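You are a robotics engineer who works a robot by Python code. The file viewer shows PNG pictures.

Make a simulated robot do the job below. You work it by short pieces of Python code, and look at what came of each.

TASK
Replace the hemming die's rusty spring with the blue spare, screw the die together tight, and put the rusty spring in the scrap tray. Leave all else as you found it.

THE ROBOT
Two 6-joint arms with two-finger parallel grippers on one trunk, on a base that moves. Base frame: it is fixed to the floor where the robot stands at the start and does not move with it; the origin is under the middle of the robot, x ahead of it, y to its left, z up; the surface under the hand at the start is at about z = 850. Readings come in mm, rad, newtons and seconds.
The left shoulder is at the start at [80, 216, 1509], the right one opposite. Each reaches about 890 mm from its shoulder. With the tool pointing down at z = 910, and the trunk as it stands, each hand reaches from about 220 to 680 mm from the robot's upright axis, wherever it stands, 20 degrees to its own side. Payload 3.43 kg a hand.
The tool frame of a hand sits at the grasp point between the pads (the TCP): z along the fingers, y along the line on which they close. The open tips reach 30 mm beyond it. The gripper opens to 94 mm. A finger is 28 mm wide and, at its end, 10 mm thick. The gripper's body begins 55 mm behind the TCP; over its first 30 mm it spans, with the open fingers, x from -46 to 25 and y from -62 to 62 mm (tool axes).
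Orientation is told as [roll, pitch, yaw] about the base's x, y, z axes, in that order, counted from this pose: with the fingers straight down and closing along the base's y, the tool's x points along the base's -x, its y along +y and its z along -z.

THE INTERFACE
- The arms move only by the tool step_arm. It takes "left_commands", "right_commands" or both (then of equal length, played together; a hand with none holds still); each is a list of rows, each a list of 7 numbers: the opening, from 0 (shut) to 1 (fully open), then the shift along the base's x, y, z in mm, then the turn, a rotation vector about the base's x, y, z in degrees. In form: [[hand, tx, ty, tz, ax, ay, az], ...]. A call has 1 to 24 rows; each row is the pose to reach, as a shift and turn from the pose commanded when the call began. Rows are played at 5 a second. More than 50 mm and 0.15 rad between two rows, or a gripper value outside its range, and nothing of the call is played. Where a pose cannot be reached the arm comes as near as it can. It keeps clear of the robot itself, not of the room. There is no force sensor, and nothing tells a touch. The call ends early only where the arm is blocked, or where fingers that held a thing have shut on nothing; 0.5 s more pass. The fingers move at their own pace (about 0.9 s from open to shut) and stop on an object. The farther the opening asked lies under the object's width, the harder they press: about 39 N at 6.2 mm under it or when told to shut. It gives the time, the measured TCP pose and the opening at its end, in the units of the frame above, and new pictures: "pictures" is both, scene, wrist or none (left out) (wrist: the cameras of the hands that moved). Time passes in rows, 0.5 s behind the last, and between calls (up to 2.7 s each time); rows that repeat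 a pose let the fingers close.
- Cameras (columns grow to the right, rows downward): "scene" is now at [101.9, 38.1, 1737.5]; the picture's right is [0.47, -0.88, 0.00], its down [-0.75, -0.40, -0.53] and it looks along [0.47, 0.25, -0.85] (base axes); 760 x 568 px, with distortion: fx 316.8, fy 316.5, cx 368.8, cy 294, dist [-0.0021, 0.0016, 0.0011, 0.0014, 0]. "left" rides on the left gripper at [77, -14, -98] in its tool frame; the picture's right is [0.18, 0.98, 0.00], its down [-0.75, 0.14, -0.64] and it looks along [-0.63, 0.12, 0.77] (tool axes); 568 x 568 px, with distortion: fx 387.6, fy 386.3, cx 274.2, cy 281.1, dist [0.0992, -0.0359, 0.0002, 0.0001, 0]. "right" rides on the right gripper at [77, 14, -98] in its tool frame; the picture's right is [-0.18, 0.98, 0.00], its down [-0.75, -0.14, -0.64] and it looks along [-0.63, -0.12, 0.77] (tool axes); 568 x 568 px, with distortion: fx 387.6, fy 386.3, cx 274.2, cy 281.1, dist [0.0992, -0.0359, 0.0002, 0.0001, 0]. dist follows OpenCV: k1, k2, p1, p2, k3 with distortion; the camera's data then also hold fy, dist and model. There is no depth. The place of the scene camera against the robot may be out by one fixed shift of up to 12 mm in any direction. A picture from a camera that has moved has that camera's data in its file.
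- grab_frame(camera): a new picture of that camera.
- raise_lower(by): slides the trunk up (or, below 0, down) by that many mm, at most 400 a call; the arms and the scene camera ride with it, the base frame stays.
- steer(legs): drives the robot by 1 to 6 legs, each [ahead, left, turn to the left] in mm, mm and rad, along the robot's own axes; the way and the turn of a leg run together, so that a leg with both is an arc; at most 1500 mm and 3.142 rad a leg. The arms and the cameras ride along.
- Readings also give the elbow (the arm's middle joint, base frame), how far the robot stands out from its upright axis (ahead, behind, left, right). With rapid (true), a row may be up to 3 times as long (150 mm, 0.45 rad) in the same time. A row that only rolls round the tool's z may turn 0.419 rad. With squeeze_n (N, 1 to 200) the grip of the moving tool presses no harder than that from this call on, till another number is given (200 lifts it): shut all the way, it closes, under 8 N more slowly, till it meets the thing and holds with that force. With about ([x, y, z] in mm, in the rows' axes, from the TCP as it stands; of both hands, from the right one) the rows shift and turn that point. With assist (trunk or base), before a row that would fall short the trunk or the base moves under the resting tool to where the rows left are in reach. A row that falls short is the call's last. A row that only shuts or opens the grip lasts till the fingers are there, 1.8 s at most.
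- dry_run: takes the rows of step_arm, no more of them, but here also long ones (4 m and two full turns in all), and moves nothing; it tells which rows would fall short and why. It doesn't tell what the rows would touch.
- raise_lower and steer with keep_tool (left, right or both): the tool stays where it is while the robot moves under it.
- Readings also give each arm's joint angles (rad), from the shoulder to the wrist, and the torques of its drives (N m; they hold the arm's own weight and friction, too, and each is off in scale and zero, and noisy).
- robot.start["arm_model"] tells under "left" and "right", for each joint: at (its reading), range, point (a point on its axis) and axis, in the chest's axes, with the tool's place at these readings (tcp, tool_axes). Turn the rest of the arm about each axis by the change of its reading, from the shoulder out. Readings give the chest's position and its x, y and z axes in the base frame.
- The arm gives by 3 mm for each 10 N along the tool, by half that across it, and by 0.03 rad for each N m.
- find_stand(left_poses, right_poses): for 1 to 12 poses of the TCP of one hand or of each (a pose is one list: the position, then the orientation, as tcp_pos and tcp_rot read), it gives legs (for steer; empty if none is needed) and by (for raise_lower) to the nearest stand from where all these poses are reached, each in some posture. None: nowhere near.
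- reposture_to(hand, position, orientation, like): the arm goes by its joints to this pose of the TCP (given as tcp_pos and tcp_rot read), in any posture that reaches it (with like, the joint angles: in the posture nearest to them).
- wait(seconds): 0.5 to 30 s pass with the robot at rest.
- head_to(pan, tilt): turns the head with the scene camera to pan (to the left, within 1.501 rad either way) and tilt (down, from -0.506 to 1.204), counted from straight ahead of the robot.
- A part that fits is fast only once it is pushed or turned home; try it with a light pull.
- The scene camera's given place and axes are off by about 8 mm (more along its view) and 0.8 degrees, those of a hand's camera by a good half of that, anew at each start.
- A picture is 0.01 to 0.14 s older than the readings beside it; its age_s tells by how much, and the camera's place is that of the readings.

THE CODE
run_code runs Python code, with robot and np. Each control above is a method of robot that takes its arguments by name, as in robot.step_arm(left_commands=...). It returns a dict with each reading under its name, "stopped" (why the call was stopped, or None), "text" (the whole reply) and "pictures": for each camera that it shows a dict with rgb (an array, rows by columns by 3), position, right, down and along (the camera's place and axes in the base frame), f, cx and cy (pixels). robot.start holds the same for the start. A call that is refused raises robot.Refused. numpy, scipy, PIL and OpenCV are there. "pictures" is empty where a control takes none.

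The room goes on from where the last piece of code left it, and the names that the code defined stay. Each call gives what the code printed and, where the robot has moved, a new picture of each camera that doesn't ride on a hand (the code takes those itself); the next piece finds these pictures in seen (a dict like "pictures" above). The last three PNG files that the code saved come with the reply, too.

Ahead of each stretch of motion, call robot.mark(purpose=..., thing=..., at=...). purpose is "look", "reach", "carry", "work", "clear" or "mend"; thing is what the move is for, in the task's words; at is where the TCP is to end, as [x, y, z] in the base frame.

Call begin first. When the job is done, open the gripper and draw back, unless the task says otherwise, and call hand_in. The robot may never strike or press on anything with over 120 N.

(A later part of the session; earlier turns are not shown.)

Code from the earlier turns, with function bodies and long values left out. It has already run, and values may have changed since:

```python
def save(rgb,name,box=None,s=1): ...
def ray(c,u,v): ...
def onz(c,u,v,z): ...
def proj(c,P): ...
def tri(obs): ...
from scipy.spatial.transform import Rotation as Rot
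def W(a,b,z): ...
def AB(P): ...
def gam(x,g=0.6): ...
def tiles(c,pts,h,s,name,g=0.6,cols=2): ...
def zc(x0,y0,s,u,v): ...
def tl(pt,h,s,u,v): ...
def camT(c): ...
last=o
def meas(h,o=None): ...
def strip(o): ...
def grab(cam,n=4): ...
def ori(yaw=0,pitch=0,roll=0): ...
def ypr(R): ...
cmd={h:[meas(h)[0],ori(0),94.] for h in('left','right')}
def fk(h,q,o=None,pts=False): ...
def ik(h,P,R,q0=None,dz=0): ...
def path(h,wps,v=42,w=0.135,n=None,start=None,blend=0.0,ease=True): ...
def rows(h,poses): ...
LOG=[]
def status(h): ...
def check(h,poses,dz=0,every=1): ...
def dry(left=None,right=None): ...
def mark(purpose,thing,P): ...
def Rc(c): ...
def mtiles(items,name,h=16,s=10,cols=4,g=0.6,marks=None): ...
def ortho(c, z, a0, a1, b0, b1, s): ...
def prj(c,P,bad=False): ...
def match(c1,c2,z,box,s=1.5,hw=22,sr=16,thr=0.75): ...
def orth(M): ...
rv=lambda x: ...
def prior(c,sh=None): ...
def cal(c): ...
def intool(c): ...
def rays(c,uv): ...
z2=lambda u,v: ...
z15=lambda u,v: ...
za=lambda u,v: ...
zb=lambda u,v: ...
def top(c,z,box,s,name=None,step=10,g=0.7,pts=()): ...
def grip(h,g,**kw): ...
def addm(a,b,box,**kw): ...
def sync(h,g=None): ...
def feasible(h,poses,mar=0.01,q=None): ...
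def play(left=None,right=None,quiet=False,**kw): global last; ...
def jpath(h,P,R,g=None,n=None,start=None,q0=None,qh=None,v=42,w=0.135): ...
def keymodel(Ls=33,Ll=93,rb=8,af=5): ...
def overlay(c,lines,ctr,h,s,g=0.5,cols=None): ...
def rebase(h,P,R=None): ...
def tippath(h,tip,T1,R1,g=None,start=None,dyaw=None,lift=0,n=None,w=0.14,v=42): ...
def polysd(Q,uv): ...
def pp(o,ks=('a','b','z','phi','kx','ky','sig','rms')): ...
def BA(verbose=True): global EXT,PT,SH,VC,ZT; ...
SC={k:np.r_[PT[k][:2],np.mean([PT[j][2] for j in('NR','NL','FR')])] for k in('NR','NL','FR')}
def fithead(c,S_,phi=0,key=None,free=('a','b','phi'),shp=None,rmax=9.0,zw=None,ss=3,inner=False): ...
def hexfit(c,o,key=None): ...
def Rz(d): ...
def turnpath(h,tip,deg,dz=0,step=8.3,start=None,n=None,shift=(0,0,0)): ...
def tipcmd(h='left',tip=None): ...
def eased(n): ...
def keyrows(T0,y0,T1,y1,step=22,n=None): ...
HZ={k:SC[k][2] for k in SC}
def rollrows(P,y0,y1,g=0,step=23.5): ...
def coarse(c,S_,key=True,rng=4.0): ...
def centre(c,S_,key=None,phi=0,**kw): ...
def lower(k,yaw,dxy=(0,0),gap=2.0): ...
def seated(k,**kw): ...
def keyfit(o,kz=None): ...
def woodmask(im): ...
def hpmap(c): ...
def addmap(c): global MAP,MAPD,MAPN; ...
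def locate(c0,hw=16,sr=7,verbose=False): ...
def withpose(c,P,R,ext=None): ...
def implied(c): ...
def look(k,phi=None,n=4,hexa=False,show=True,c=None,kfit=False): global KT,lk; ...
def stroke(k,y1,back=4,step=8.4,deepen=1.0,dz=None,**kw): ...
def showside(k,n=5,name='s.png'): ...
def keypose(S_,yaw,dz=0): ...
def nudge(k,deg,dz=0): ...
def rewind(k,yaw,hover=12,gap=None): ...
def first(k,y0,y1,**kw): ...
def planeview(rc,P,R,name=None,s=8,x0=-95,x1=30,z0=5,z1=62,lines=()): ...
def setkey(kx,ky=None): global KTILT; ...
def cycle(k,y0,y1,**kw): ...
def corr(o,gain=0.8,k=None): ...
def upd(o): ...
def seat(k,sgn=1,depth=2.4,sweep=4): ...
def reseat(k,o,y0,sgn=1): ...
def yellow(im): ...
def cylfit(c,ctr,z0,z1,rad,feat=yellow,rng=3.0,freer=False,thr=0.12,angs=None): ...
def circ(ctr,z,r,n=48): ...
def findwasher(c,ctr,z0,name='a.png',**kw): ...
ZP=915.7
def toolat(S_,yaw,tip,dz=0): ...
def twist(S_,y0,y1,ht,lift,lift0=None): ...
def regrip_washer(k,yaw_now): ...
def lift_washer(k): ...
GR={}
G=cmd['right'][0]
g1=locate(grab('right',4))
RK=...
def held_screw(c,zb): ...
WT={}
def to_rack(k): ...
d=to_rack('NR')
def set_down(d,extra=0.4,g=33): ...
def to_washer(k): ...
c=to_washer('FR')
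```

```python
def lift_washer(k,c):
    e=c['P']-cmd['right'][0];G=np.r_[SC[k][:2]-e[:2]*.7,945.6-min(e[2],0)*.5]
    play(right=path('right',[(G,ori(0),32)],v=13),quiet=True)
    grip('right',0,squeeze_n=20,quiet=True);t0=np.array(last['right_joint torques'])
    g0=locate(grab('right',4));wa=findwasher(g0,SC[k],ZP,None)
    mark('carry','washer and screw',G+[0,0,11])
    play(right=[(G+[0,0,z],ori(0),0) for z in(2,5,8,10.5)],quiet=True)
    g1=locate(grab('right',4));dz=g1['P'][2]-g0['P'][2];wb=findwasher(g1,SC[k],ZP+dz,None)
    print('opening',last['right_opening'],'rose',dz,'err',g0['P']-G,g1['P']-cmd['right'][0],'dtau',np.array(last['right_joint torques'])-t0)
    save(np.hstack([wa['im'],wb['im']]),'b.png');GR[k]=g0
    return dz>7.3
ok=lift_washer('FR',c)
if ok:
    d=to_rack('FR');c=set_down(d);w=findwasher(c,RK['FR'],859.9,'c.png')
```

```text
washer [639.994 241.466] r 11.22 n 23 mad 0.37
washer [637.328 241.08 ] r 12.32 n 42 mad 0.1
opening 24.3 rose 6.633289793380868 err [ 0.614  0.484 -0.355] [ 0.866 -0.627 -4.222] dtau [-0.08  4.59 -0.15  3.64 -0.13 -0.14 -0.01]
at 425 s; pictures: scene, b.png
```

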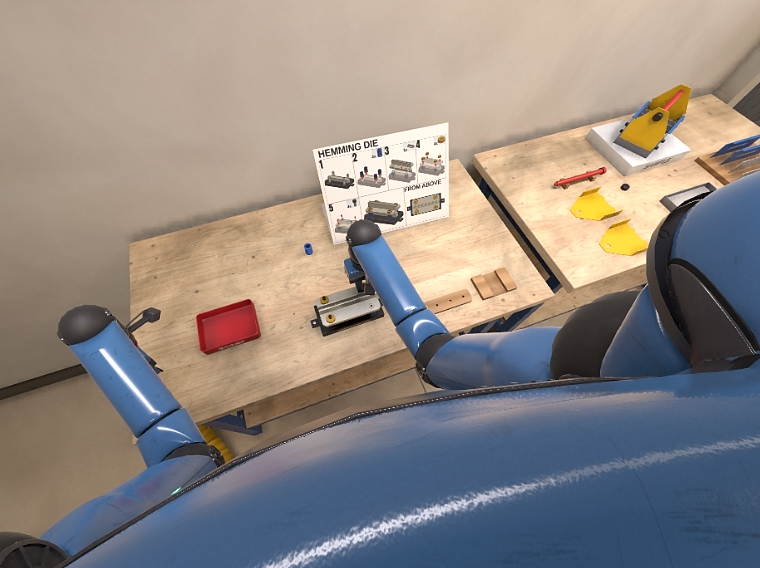

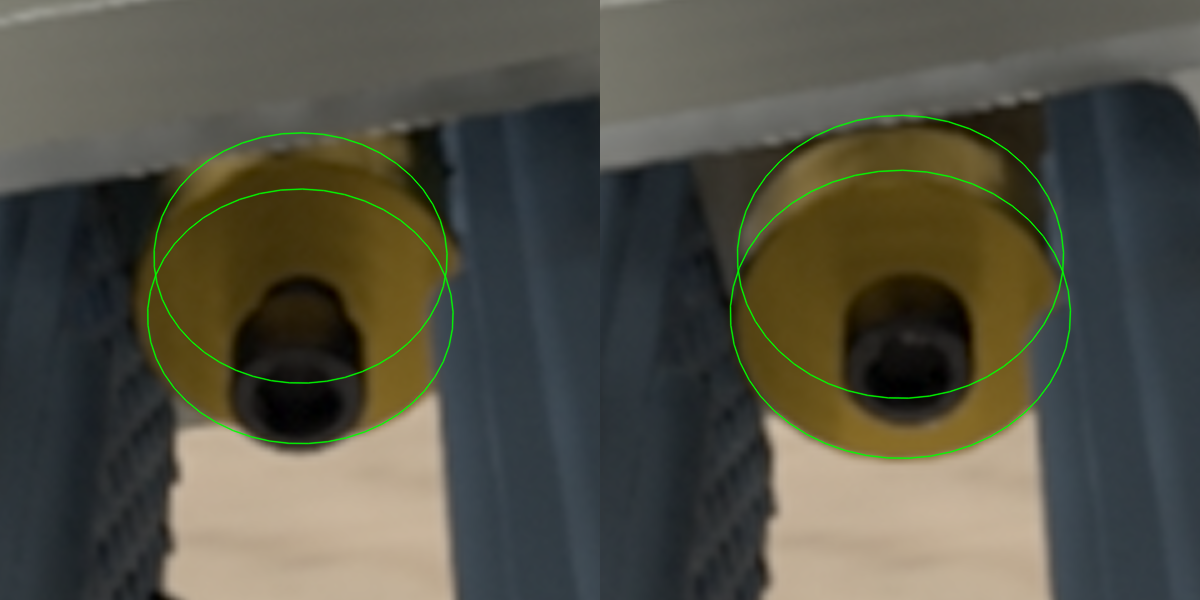

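```python
def free_screw(k,yaw0=-75):
    S_=np.r_[SC[k][:2],HZ[k]]
    c=locate(grab('right',4));ht=c['R'].T@(S_-c['P']);print('head in tool',ht);assert abs(ht[1])<1.6
    mark('work','screw',toolat(S_,0,ht)[0])
    grip('right',0,squeeze_n=25,quiet=True);print(last['right_opening'])
    ht[1]=0
    play(right=twist(S_,yaw0,0,ht,2.6))
    c=locate(grab('right',3));h_=c['P']+c['R']@ht-S_;print('head moved',h_)
    save(overlay(c,[circ(S_,S_[2],4.75)],prj(c,S_)[0],80,4),'a.png');return h_[2]>1.1
HTF=np.array([8,0,22.4]);k='FR';S_=np.r_[SC[k][:2],HZ[k]]
mark('mend','screw',toolat(S_,-75,HTF)[0])
G=cmd['right'][0];play(right=[(G-[0,0,z],ori(0),0) for z in(3,6.5,9)],quiet=True);grip('right',29,quiet=True)
play(right=path('right',[(np.r_[G[:2],956.4],ori(0),28),(*toolat(S_,-8,HTF),17),(*toolat(S_,-25,HTF),14),(*toolat(S_,-50,HTF),14),(*toolat(S_,-75,HTF),14)],v=5),quiet=True)
ok=free_screw('FR');print(ok)
```

```text
head in tool [ 9.286 -0.497 21.397]
9.0
right t 433.7 pos [649.021 242.327 957.6  ] ypr [ 0.115  0.286 -0.172] err [ 0.718  0.843 -0.336] [-0.172  0.286  0.115] open 8.6 
   q [-0.127, 0.255, 0.0, 1.415, -0.002, -1.677, 0.126] tau [1.08, 12.0, -0.87, 7.76, -0.15, 0.49, -0.15] chest z 1508.5
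head moved [ 0.204 -0.044  1.582]
True
at 434 s; pictures: scene, a.png
```

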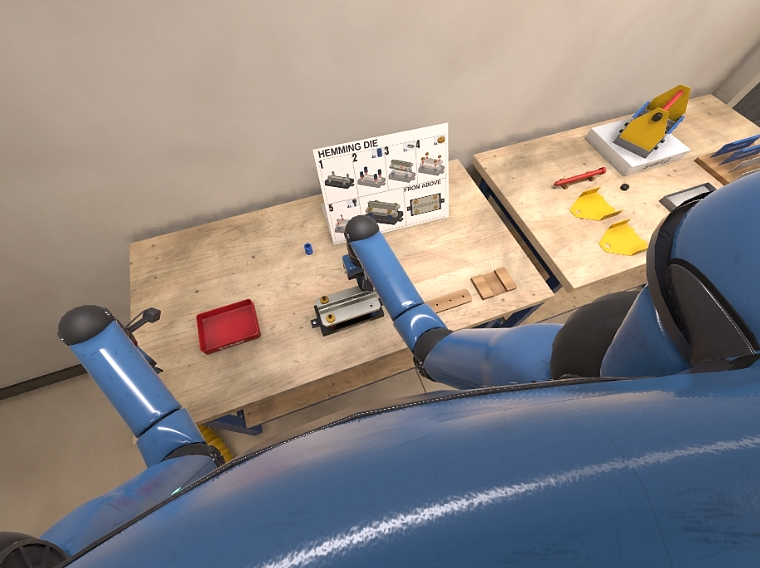

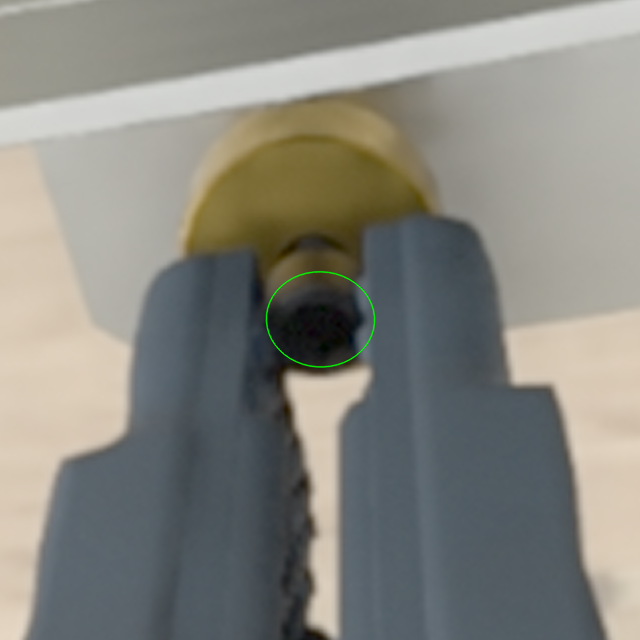

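```python
def drop_and_open(k,dz=1.6):
    P,R,_=cmd['right'];mark('reach','washer and screw',np.r_[SC[k][:2],945.5])
    play(right=[(P-[0,0,dz],R,0)],quiet=True);grip('right',31,quiet=True);return locate(grab('right',3))
c=drop_and_open('FR');ok=lift_washer('FR',c)
if ok:
    d=to_rack('FR');c=set_down(d*[.7,.8,1]);w=findwasher(c,RK['FR'],859.9,'c.png')
```

```text
washer [640.397 240.217] r 11.32 n 27 mad 0.35
washer [638.042 241.428] r 12.24 n 47 mad 0.1
opening 22.7 rose 10.00862862604788 err [ 1.531 -0.651  0.265] [ 0.607 -0.148 -0.226] dtau [-0.52  0.89 -0.29  0.24  0.17 -0.05 -0.04]
screw in tool [-0.835  0.188 30.535] 0.34528005
stopped in row 8 (right hand): the held thing left the tool; the commanded pose is now the measured one
STOPPED stopped in row 8 (right hand): the held thing left the tool; the commanded pose is now the measured one
right t 440.4 pos [544.921 108.884 959.   ] ypr [ 0.172 -0.057  0.115] err [ 7.256 65.372 60.565] [ 0.115 -0.057  0.172] open 8.3 
   q [0.227, -0.028, 0.0, 1.773, 0.002, -1.745, -0.227] tau [1.71, 6.94, -1.06, 7.66, 0.16, 0.03, -0.24] chest z 1507.8
Traceback (most recent call last):
  File "code80", line 7, in <module>
    d=to_rack('FR');c=set_down(d*[.7,.8,1]);w=findwasher(c,RK['FR'],859.9,'c.png')
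  File "code76", line 13, in to_rack
    play(right=path('right',[(np.r_[P0[:2],zt],R,0),(np.r_[P1[0]+10,min(P0[1]-50,175),zt-3],R,0),(P1+[0,0,35],R,0),(P1,R,0)],v=32,blend=.7),quiet=True)
    ~~~~^^^^^^^^^^^^^^^^^^^^^^^^^^^^^^^^^^^^^^^^^^^^^^^^^^^^^^^^^^^^^^^^^^^^^^^^^^^^^^^^^^^^^^^^^^^^^^^^^^^^^^^^^^^^^^^^^^^^^^^^^^^^^^^^^^^^^^^^^^^^^^^
  File "code17", line 25, in play
    raise RuntimeError('stopped')
RuntimeError: stopped
at 440 s; pictures: scene, b.png
```

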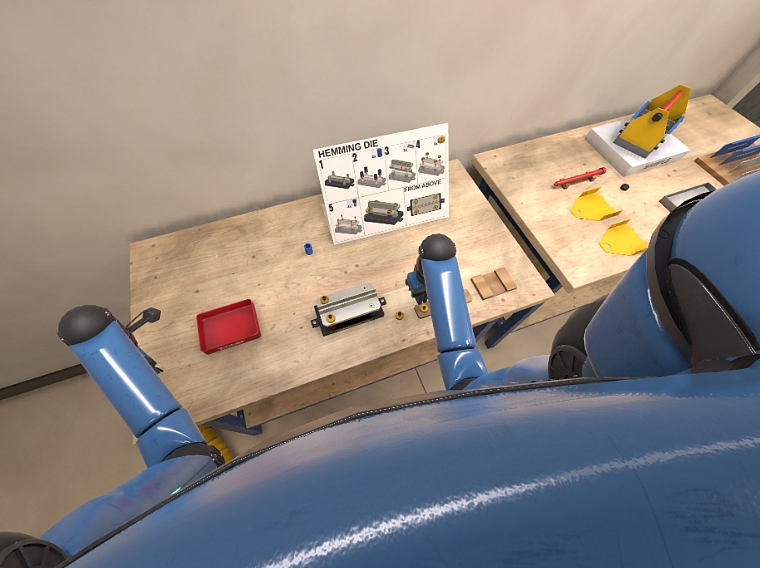

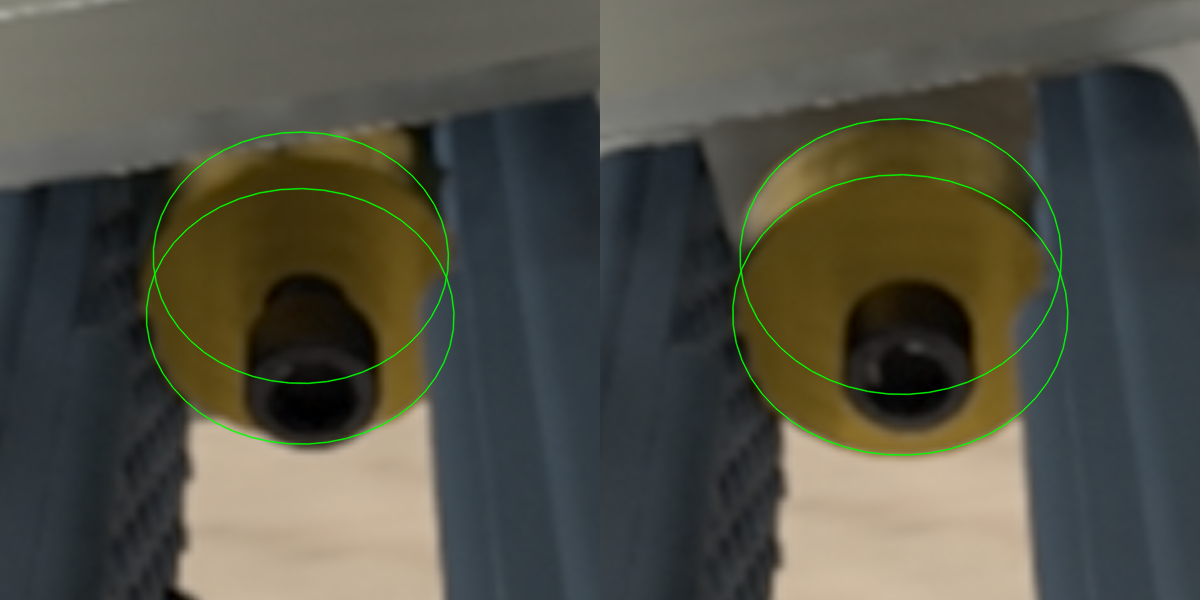

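```python
c=locate(grab('right',6),verbose=True);s_=grab('scene',8)
save(c['rgb'],'a.png',s=2);save(s_['rgb'],'b.png',(300,240,520,380),6)
print(last['text'])
```

```text
locate n 152 rms 0.62 [ 0.112 -0.614 -0.036 -0.036  0.013  0.002] sd [0.06  0.069 0.074 0.021 0.03  0.013]
time_s: 440.4
left_tcp_pos: [749.4, 627.6, 1004.4]
left_tcp_rot: [0.001, -0.141, 1.92]
left_opening: 4.2
left_joint angles: [0.396, 0.152, 0.0, 1.698, -0.145, -1.876, 1.74]
left_joint torques: [2.05, 10.87, -0.32, 6.1, -0.09, 0.05, -0.12]
left_elbow: [449.4, 556.7, 1154.1]
right_tcp_pos: [554.7, -33.2, 959.0]
right_tcp_rot: [0.002, -0.001, -0.254]
right_opening: 8.3
right_joint angles: [0.227, -0.028, 0.0, 1.773, 0.002, -1.745, -0.227]
right_joint torques: [1.71, 6.94, -1.06, 7.66, 0.16, 0.03, -0.24]
right_elbow: [270.8, 112.8, 1145.0]
right joints allow a turn about the tool's z of: [3.142, -2.793]
trunk travel left (down, up): [-840.0, 0.0]
robot x, y, heading: [221.8, 352.8, -0.26]
stands out: [530.0, 404.0, 438.0, 367.0]
chest position: [224.2, 356.6, 1507.8]
chest axes: [[0.9672, -0.2539, 0.0], [0.2539, 0.9672, -0.0004], [0.0001, 0.0004, 1.0]]
head pan, tilt: [-0.351, 1.101]
stopped in row 8 (right hand): the held thing left the tool; the commanded pose is now the measured one
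at 441 s; pictures: a.png, b.png
```

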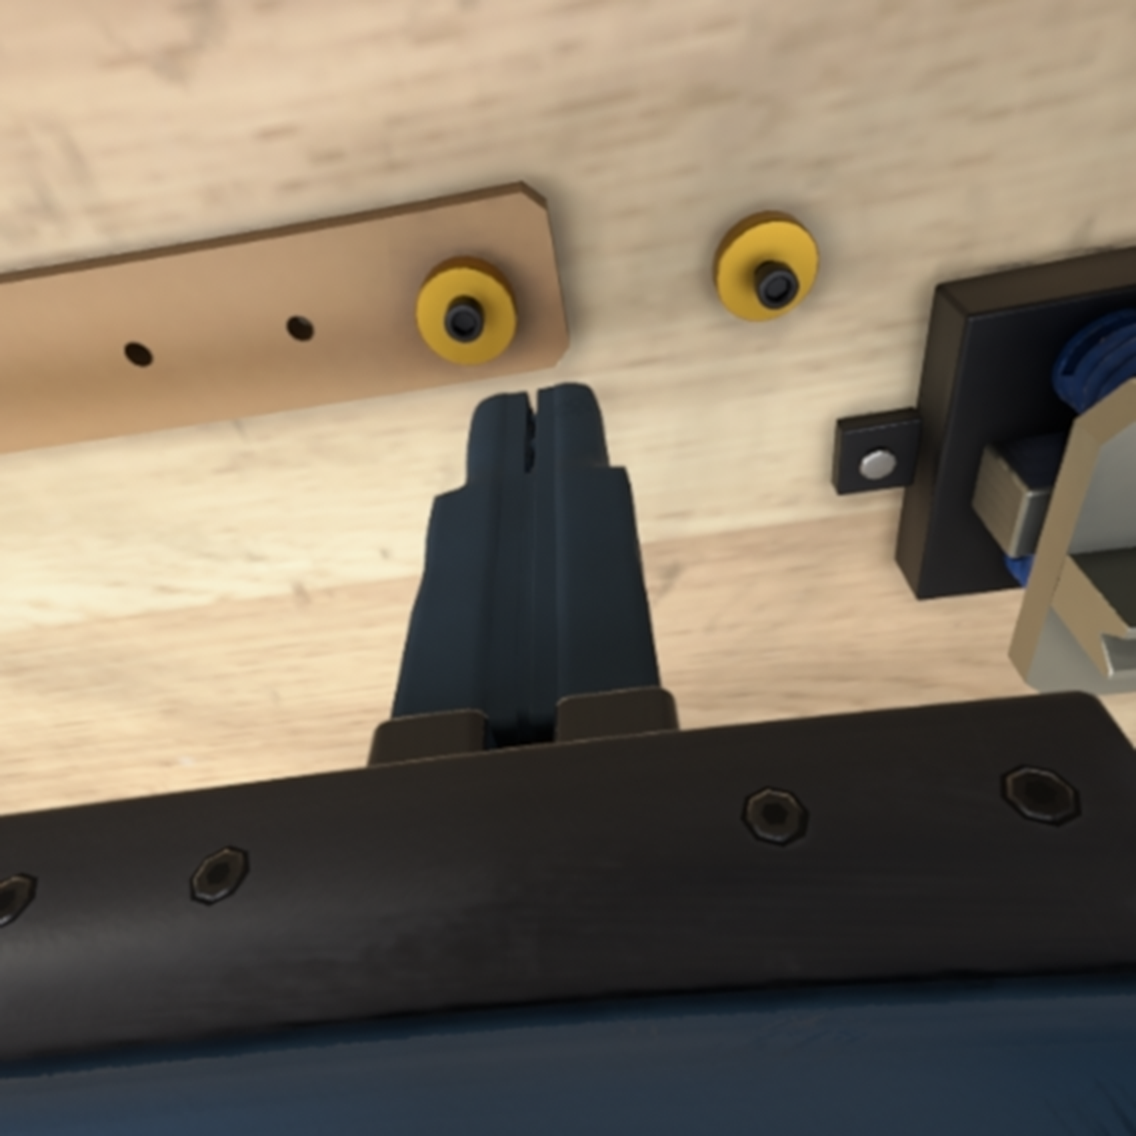

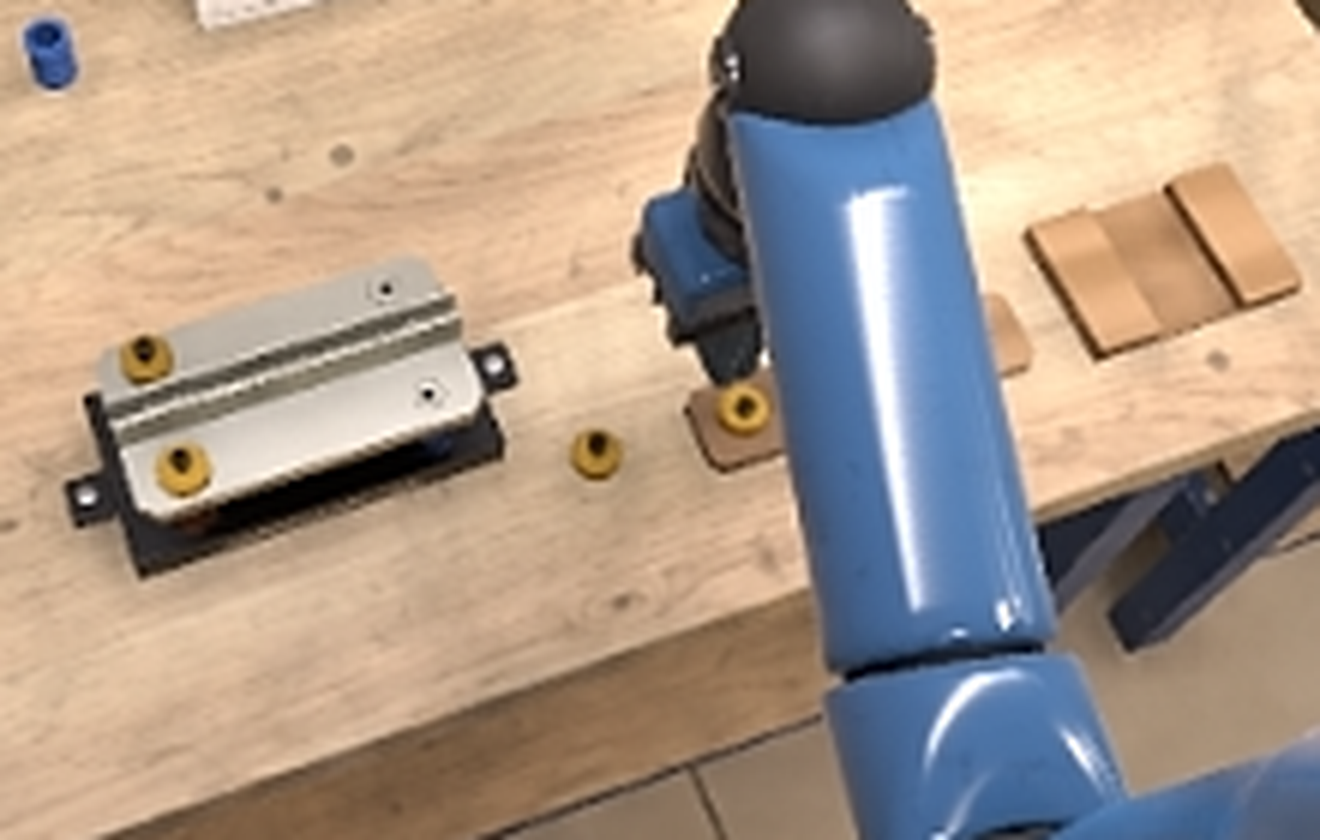

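```python
w=findwasher(c,onz(c,*z2(768,268),857)[:2],ZT,None);LOOSE=np.r_[w['ctr'],ZT];w=findwasher(c,RK['NR'],859.9,None)
rebase('right',c['P'],c['R']);cmd['right'][2]=2
P1=np.r_[SC['NL'][:2],972];mark('reach','washer and screw',np.r_[P1[:2],944])
play(right=path('right',[((552,170,985),ori(0),25),(P1+[0,-12,11],ori(0),34),(P1,ori(0),34)],v=38,blend=.7),quiet=True)
c=locate(grab('right',4));e=c['P']-cmd['right'][0];print('err',e);w=findwasher(c,SC['NL'],ZP,None)
G=np.r_[w['ctr']-e[:2],943.9-e[2]]
play(right=path('right',[(G,ori(0),32)],v=11))
g0=locate(grab('right',4));print(g0['P'],g0['P']-G);w=findwasher(g0,SC['NL'],ZP)
```

```text
washer [546.966 163.367] r 12.2 n 86 mad 0.06
washer [540.145  87.854] r 12.28 n 81 mad 0.14
err [0.725 1.858 1.042]
washer [579.028 362.302] r 12.33 n 52 mad 0.13
right t 444.2 pos [578.544 360.598 946.1  ] ypr [ 0.057 -0.172  0.   ] err [0.242 0.154 3.242] [ 0.    -0.172  0.057] open 31.2 
   q [-0.443, 0.152, 0.0, 1.518, 0.0, -1.669, 0.443] tau [1.7, 6.43, -0.39, 6.15, 0.25, 0.12, -0.21] chest z 1508.5
[578.216 361.693 946.161] [-0.087  1.249  3.303]
washer [578.975 362.093] r 12.67 n 40 mad 0.2
at 444 s; pictures: scene, a.png
```

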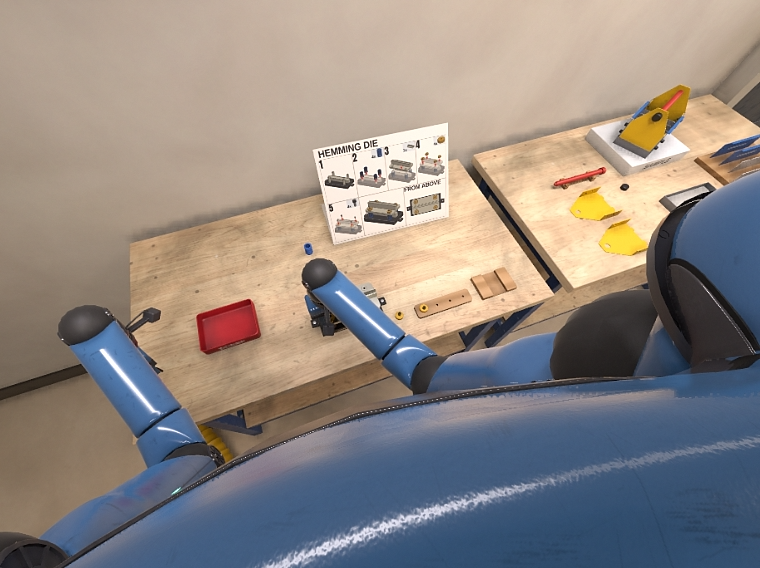

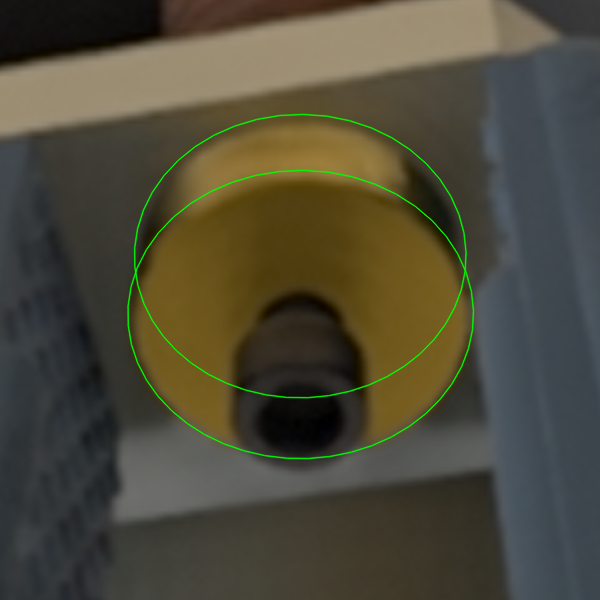

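```python
def close_and_lift(k,z0=ZP,ctr=None):
    ctr=SC[k] if ctr is None else ctr
    G=cmd['right'][0];R=cmd['right'][1]
    grip('right',0,squeeze_n=20,quiet=True);t0=np.array(last['right_joint torques']);op=last['right_opening']
    g0=locate(grab('right',4));wa=findwasher(g0,ctr,z0,'b.png');GR[k]=g0;print('opening',op,'z',g0['P'][2]-z0)
    if op<23.5: return False
    mark('carry','washer and screw',G+[0,0,11])
    play(right=[(G+[0,0,z],R,0) for z in(1.5,4,6.5,9,10.5)],quiet=True)
    g1=locate(grab('right',4));dz=g1['P'][2]-g0['P'][2];wb=findwasher(g1,ctr,z0+dz,None)
    print('opening',last['right_opening'],'rose',dz,'moved',g1['P']-g0['P'],'dtau',np.array(last['right_joint torques'])-t0)
    save(np.hstack([wa['im'],wb['im']]),'b.png')
    return dz>7.3 and last['right_opening']>23.5
play(right=[(cmd['right'][0]+[0.3,0.2,2.6],ori(0),32)],quiet=True)
ok=close_and_lift('NL');print(ok)
```

```text
washer [578.343 361.72 ] r 12.72 n 21 mad 0.22
opening 24.1 z 30.43349990008187
washer [579.626 361.092] r 13.04 n 46 mad 0.12
opening 24.1 rose 9.944350323797266 moved [ 0.734 -0.593  9.944] dtau [-0.19  0.49  0.3   0.04 -0.09 -0.17  0.03]
True
at 447 s; pictures: scene, b.png
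```

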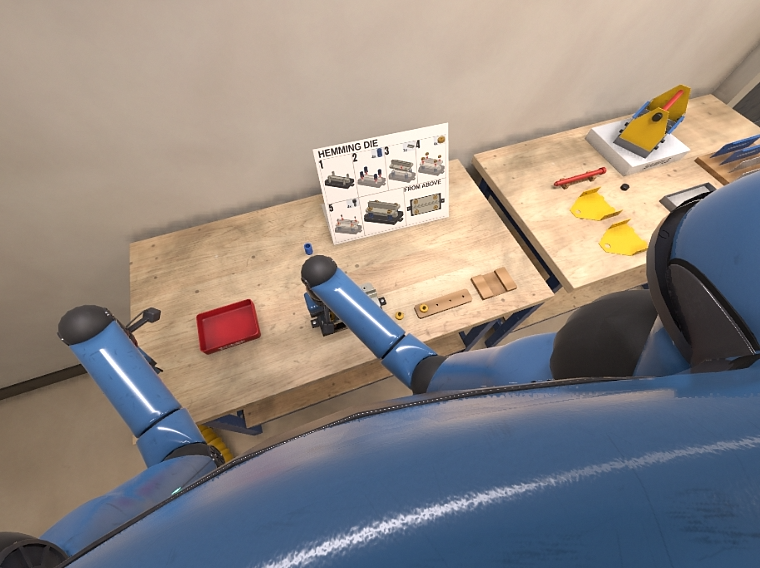

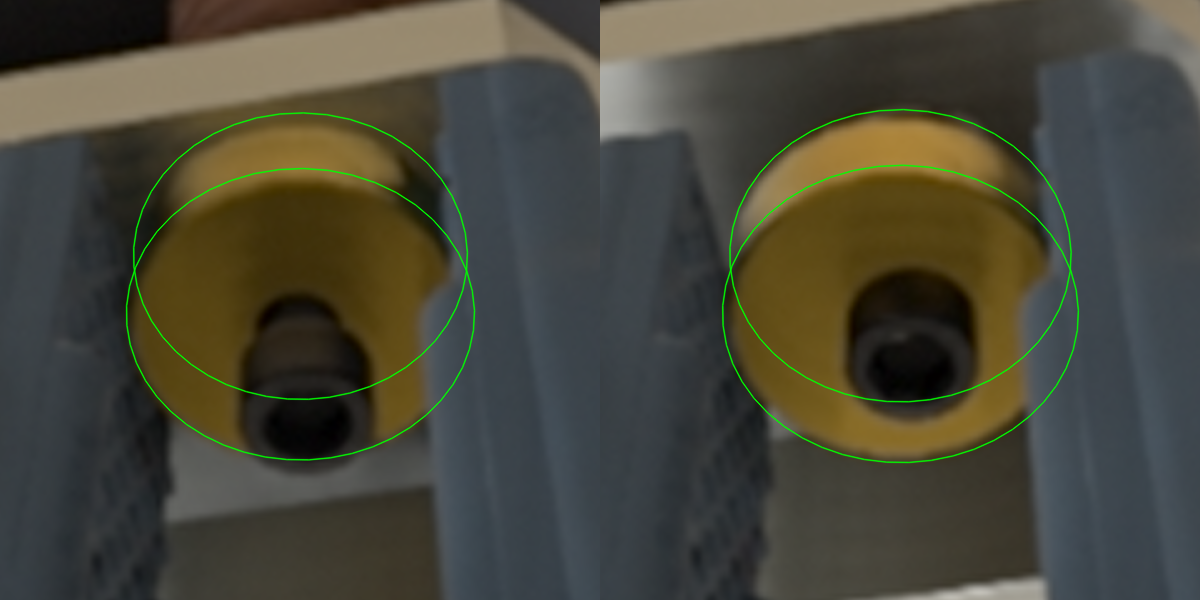

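```python
RK['NL'],RK['FL']=RK['FR'].copy(),RK['NL'].copy();RK['FR']=LOOSE
def to_rack(k):
    zb=GR[k]['P'][2]-ZP;c=cal(grab('right',4));wt,o=held_screw(c,zb);WT[k]=wt;print('screw in tool',wt,o['q'])
    P0=cmd['right'][0];P1,R=toolat(RK[k],0,wt,8)
    mark('carry','washer and screw',P1-[0,0,8])
    wp=[(np.r_[P0[:2],964],R,0),(np.r_[P0[0],190,962],R,0),(P1+[8,50,25],R,0),(P1+[0,0,20],R,0),(P1,R,0)]
    play(right=path('right',wp,v=28,blend=.7),quiet=True)
    c=locate(grab('right',4));wt,o=held_screw(c,zb);d=RK[k]-(c['P']+c['R']@wt);print('screw in tool',wt,'to go',d,last['right_opening'])
    return d
d=to_rack('NL');c=set_down(d*[.7,.8,1]);w=findwasher(c,RK['NL'],859.9,'c.png')
k='FL';S_=np.r_[SC[k][:2],HZ[k]];P1,R1=toolat(S_,-75,HTF);P0=cmd['right'][0]
mark('reach','screw',P1)
play(right=path('right',[(P0+[0,0,35],ori(0),33),((575,170,984),ori(-30),25),(P1+[0,-10,26],ori(-72),16),(P1+[0,0,17],R1,16)],v=38,blend=.7),quiet=True)
c=locate(grab('right',4));e=c['P']-cmd['right'][0];print(e);save(c['rgb'],'a.png',s=1.5)
```

```text
screw in tool [-0.868  0.795 30.433] 0.3393062
screw in tool [-0.846  0.78  30.433] to go [-0.37   0.103 -9.559] 24.1
washer [537.656  43.314] r 12.09 n 60 mad 0.11
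[-1.325 -0.002 -1.269]
at 455 s; pictures: scene, c.png, a.png
```

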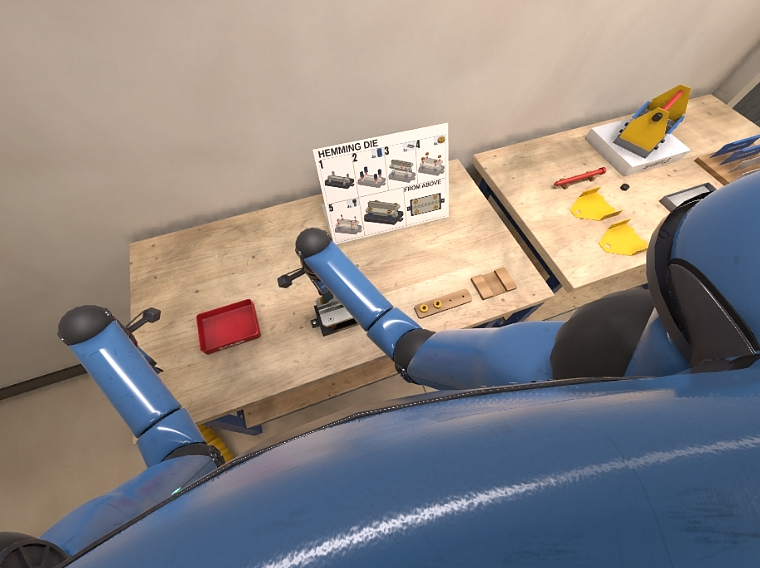

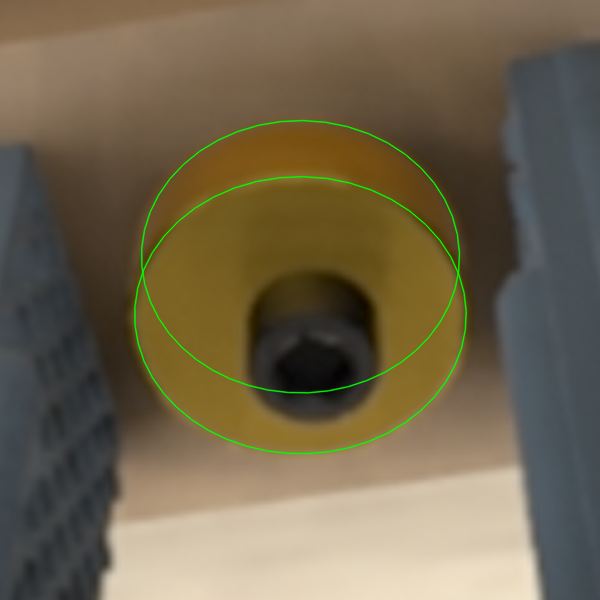

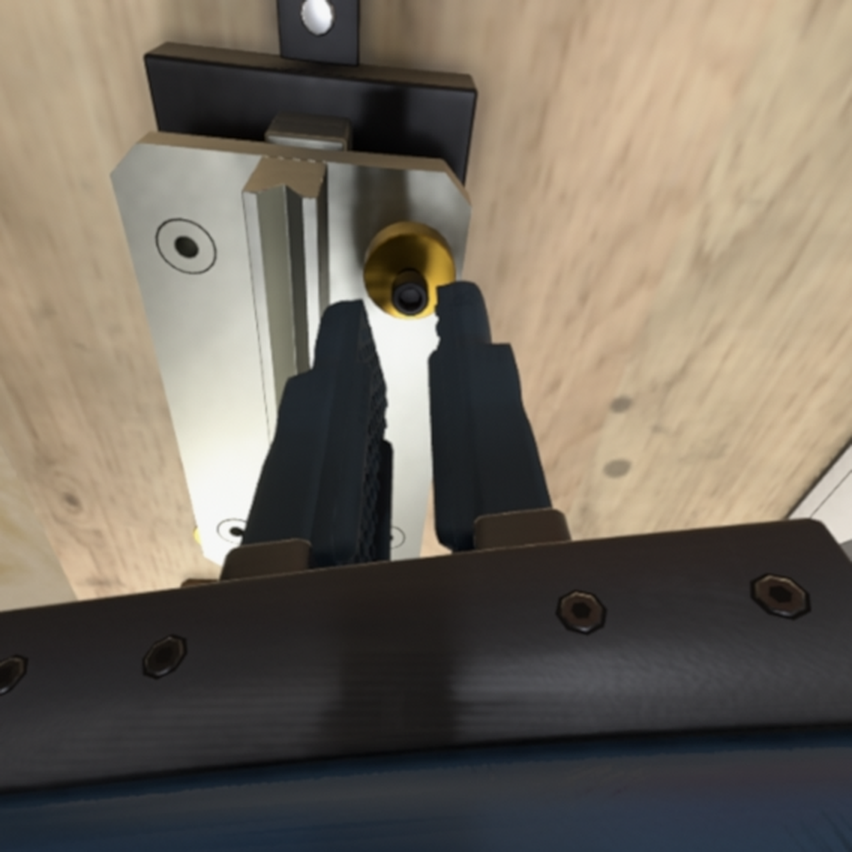

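```python
cNL=c
play(right=path('right',[(P1-e*[.8,.8,.5],R1,13)],v=8),quiet=True)
ok=free_screw('FL');print(ok)
if ok:
    c=drop_and_open('FL');e=c['P']-cmd['right'][0];w=findwasher(c,SC['FL'],ZP,None);print(e)
    G=np.r_[SC['FL'][:2]-e[:2]*.8-[.6,0],945.5]
    play(right=path('right',[(G,ori(0),31)],v=7),quiet=True)
    ok=close_and_lift('FL');print(ok)
```

```text
head in tool [ 8.07  -1.198 23.175]
9.0
right t 459.7 pos [647.049 361.955 960.8  ] ypr [-0.172  0.057  0.   ] err [-0.321  0.163  1.058] [ 0.     0.057 -0.172] open 8.9 
   q [-0.382, 0.339, 0.0, 1.306, 0.0, -1.644, 0.384] tau [1.21, 12.38, -1.04, 7.52, 0.12, -0.11, -0.11] chest z 1509.1
head moved [0.031 0.421 3.515]
True
washer [639.227 361.888] r 12.14 n 72 mad 0.11
[ 0.598 -0.059  0.957]
washer [640.543 360.219] r 11.39 n 30 mad 0.34
opening 24.2 z 30.609318467623666
washer [639.978 360.904] r 12.19 n 41 mad 0.13
opening 24.2 rose 10.197645091366553 moved [ 0.817  0.059 10.198] dtau [-0.53  0.37  0.29  0.14  0.25  0.09  0.07]
True
at 466 s; pictures: scene, a.png, b.png
```

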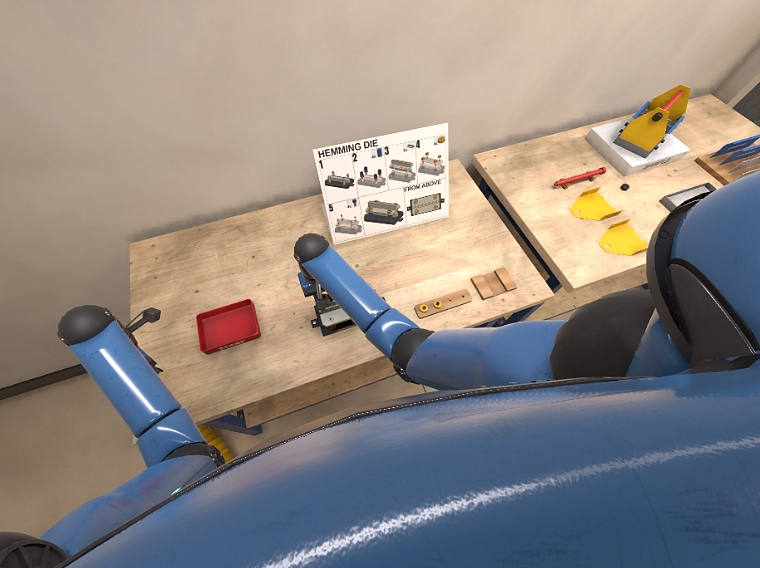

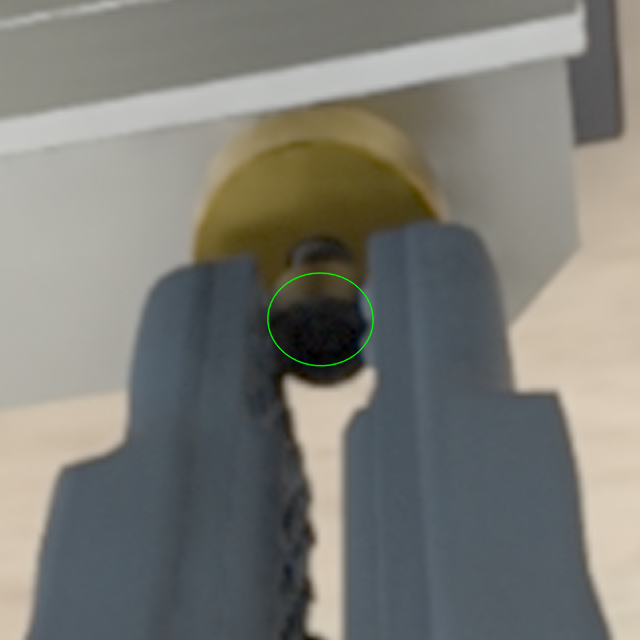

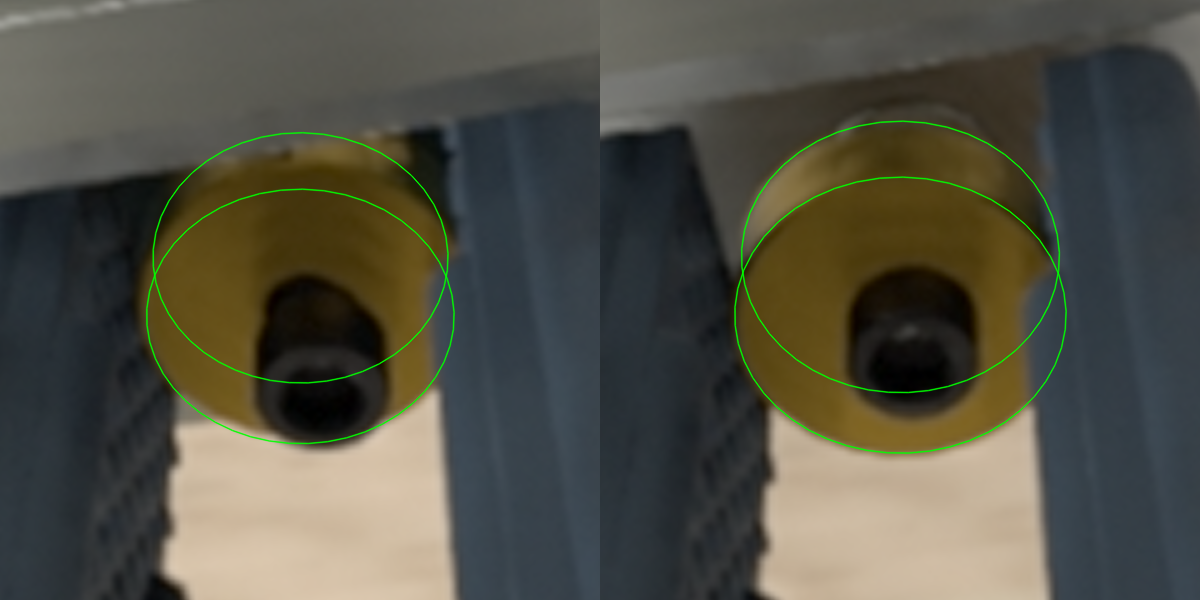

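```python
d=to_rack('FL');c=set_down(d*[.7,.8,1]);w=findwasher(c,RK['FL'],859.9,'c.png')
DC=np.mean([SC[k] for k in SC],0);print(DC)
P0=cmd['right'][0];P1=np.r_[DC[:2],982]
mark('reach','top plate',np.r_[DC[:2],948])
play(right=path('right',[(P0+[0,0,35],ori(0),33),((565,160,985),ori(48),34),(P1+[0,-8,6],ori(88),34),(P1,ori(90),34)],v=38,blend=.7),quiet=True)
c=locate(grab('right',6),verbose=True);e=c['P']-cmd['right'][0];print(e,Rot.from_matrix(c['R']@ori(90).T).as_rotvec(degrees=True));save(c['rgb'],'a.png',s=1.5);cP0=c
top(c,915.8,(555,665,205,330),9,'b.png',pts=[(*SC[k][:2],7.7) for k in SC])
```

```text
screw in tool [-1.217  0.666 30.609] 0.3390447
stopped in row 7 (right hand): the held thing left the tool; the commanded pose is now the measured one
STOPPED stopped in row 7 (right hand): the held thing left the tool; the commanded pose is now the measured one
right t 467.3 pos [640.082 239.358 964.8  ] ypr [-0.057 -0.344  0.458] err [102.949 240.324  66.291] [ 0.458 -0.344 -0.056] open 10.4 
   q [-0.122, 0.218, 0.0, 1.491, 0.009, -1.702, 0.126] tau [1.76, 10.74, -0.77, 7.76, 0.21, 0.04, -0.13] chest z 1508.2
Traceback (most recent call last):
  File "code86", line 2, in <module>
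    d=to_rack('FL');c=set_down(d*[.7,.8,1]);w=findwasher(c,RK['FL'],859.9,'c.png')
  File "code84", line 8, in to_rack
    play(right=path('right',wp,v=28,blend=.7),quiet=True)
    ~~~~^^^^^^^^^^^^^^^^^^^^^^^^^^^^^^^^^^^^^^^^^^^^^^^^^
  File "code17", line 25, in play
    raise RuntimeError('stopped')
RuntimeError: stopped
at 467 s; pictures: scene
```

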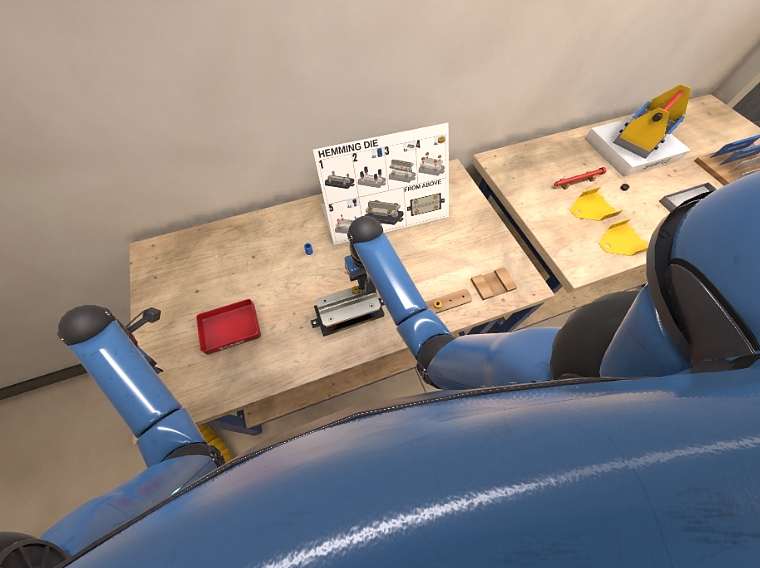

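```python
c=locate(grab('right',6),verbose=True);s_=grab('scene',8)
save(c['rgb'],'a.png',s=2);save(s_['rgb'],'b.png',(300,250,420,350),8)
for o_,c_ in LOG[-45:]: print(o_['time_s'],o_['right_opening'],c_['right'][0],c_['right'][2])
```

```text
locate n 219 rms 0.64 [-0.418  0.46   0.264  0.055 -0.011 -0.055] sd [0.067 0.079 0.073 0.017 0.031 0.014]
405.1 13.1 [576.514 246.026 956.637] 14.0
407.2 8.5 [576.514 246.026 956.637] 0
409.0 8.5 [574.958 242.355 958.068] 0
409.8 8.5 [574.958 242.355 955.868] 0
410.8 31.1 [574.958 242.355 955.868] 31
412.3 31.1 [579.014 242.096 945.2  ] 31.0
413.5 24.0 [579.014 242.096 945.2  ] 0
414.5 24.0 [579.014 242.096 953.2  ] 0
415.3 24.0 [579.014 242.096 958.2  ] 0
417.5 24.0 [538.664  87.879 898.326] 0.0
418.6 24.0 [539.449  88.51  890.844] 0
419.4 33.1 [539.449  88.51  890.844] 33
421.6 33.1 [639.017 241.484 975.   ] 34.0
422.8 33.2 [638.506 241.606 946.473] 32.0
423.9 24.1 [638.506 241.606 946.473] 0
425.2 24.3 [638.506 241.606 956.973] 0
426.0 24.1 [638.506 241.606 947.973] 0
427.3 34.0 [638.506 241.606 947.973] 29
430.6 15.7 [641.087 233.757 956.34 ] 14.0
431.5 9.0 [641.087 233.757 956.34 ] 0
433.7 8.6 [648.303 241.484 957.936] 0
434.1 8.6 [648.303 241.484 956.336] 0
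434.9 31.6 [648.303 241.484 956.336] 31
435.7 31.3 [637.724 241.9   945.97 ] 32.0
436.7 22.4 [637.724 241.9   945.97 ] 0
438.1 22.7 [637.724 241.9   956.47 ] 0
440.4 8.3 [537.665  43.512 898.435] 0.0
443.0 34.2 [579.298 362.003 972.   ] 34.0
444.2 31.2 [578.303 360.444 942.858] 32.0
444.6 31.2 [578.603 360.644 945.458] 32
445.6 24.1 [578.603 360.644 945.458] 0
446.9 24.1 [578.603 360.644 955.958] 0
450.1 24.1 [537.632  42.905 898.333] 0.0
451.3 24.1 [537.373  42.988 888.374] 0
452.1 33.0 [537.373  42.988 888.374] 33
455.0 16.0 [641.371 354.065 973.367] 16.0
456.3 13.2 [642.431 354.066 957.002] 13.0
457.4 9.0 [642.431 354.066 957.002] 0
459.7 8.9 [647.371 361.792 959.742] 0
460.2 8.9 [647.371 361.792 958.142] 0
461.1 30.9 [647.371 361.792 958.142] 31
462.8 31.1 [638.223 361.839 945.5  ] 31.0
464.3 24.2 [638.223 361.839 945.5  ] 0
465.5 24.2 [638.223 361.839 956.   ] 0
467.3 10.4 [537.133  -0.966 898.509] 0.0
at 468 s; pictures: a.png, b.png
```

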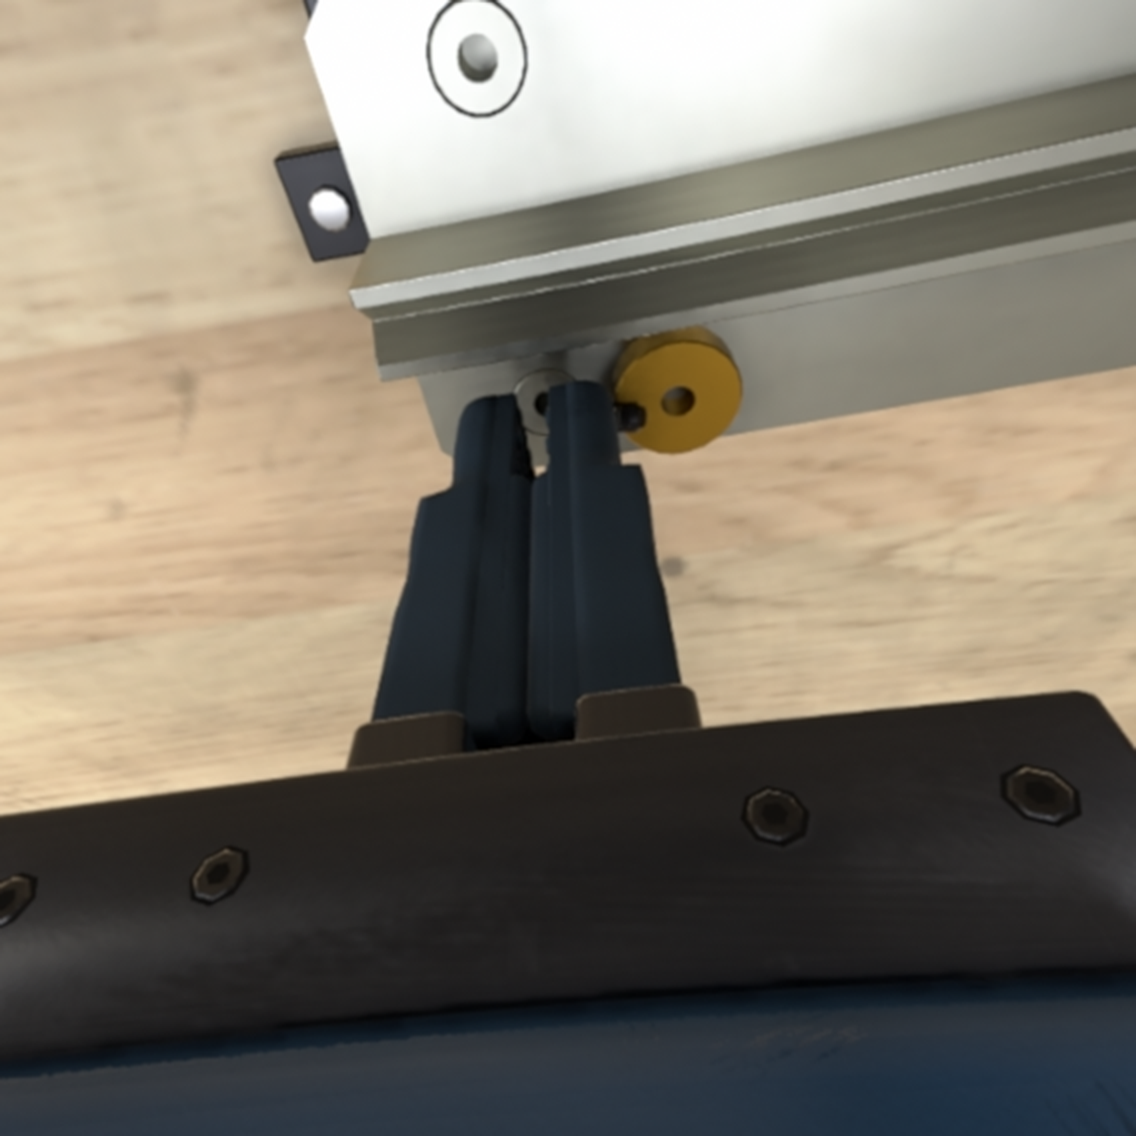

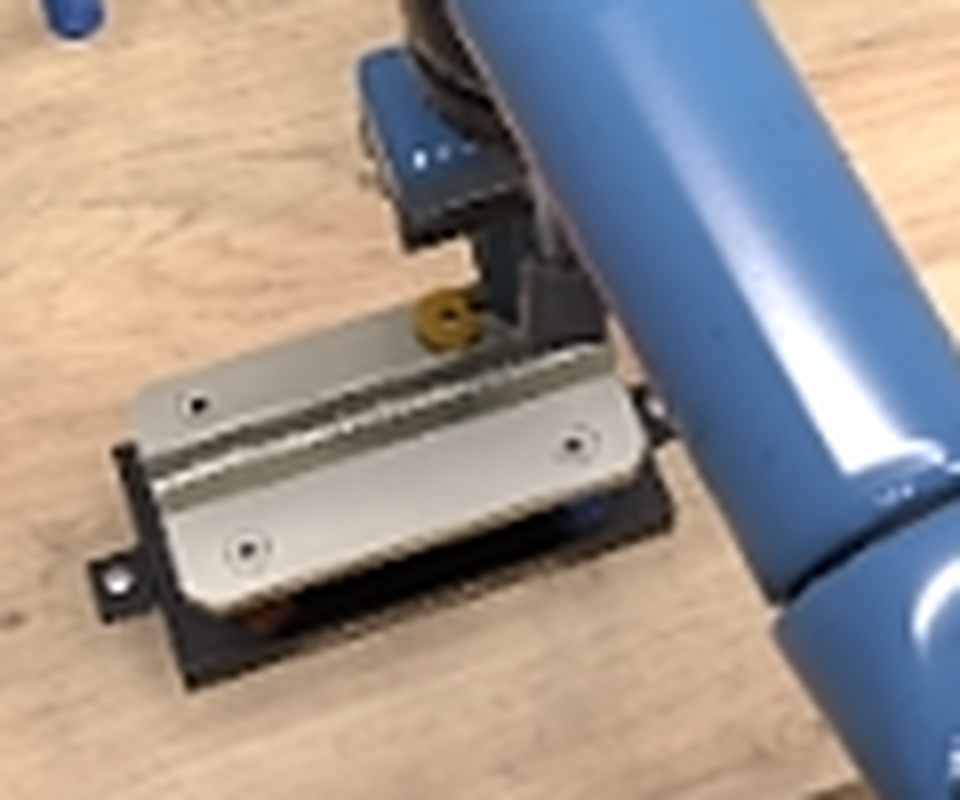

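```python
cA=c;rebase('right',c['P'],c['R']);cmd['right'][2]=4.5
P1=np.array([650,196,980.]);mark('mend','screw',P1)
play(right=path('right',[(cmd['right'][0]+[0,-4,10],ori(0),8),(P1,ori(20),18)],v=16,blend=.5),quiet=True)
cB=locate(grab('right',8),verbose=True);s_=grab('scene',8)
w=findwasher(cB,[641,265],ZP,None);w=findwasher(cA,w['ctr'],ZP,None)
save(np.hstack([overlay(c_,[],prj(c_,np.array([644,254,922.]))[0],50,7,g=.45) for c_ in(cA,cB)]),'a.png')
top(cB,921,(615,665,225,285),18,'b.png',step=5,g=.5)
```

```text
locate n 202 rms 0.49 [-0.211 -0.26   0.835  0.066  0.05  -0.033] sd [0.076 0.077 0.09  0.018 0.037 0.012]
washer [639.23  267.412] r 11.95 n 78 mad 0.07
washer [638.998 267.266] r 12.08 n 58 mad 0.18
at 469 s; pictures: scene, a.png, b.png
```

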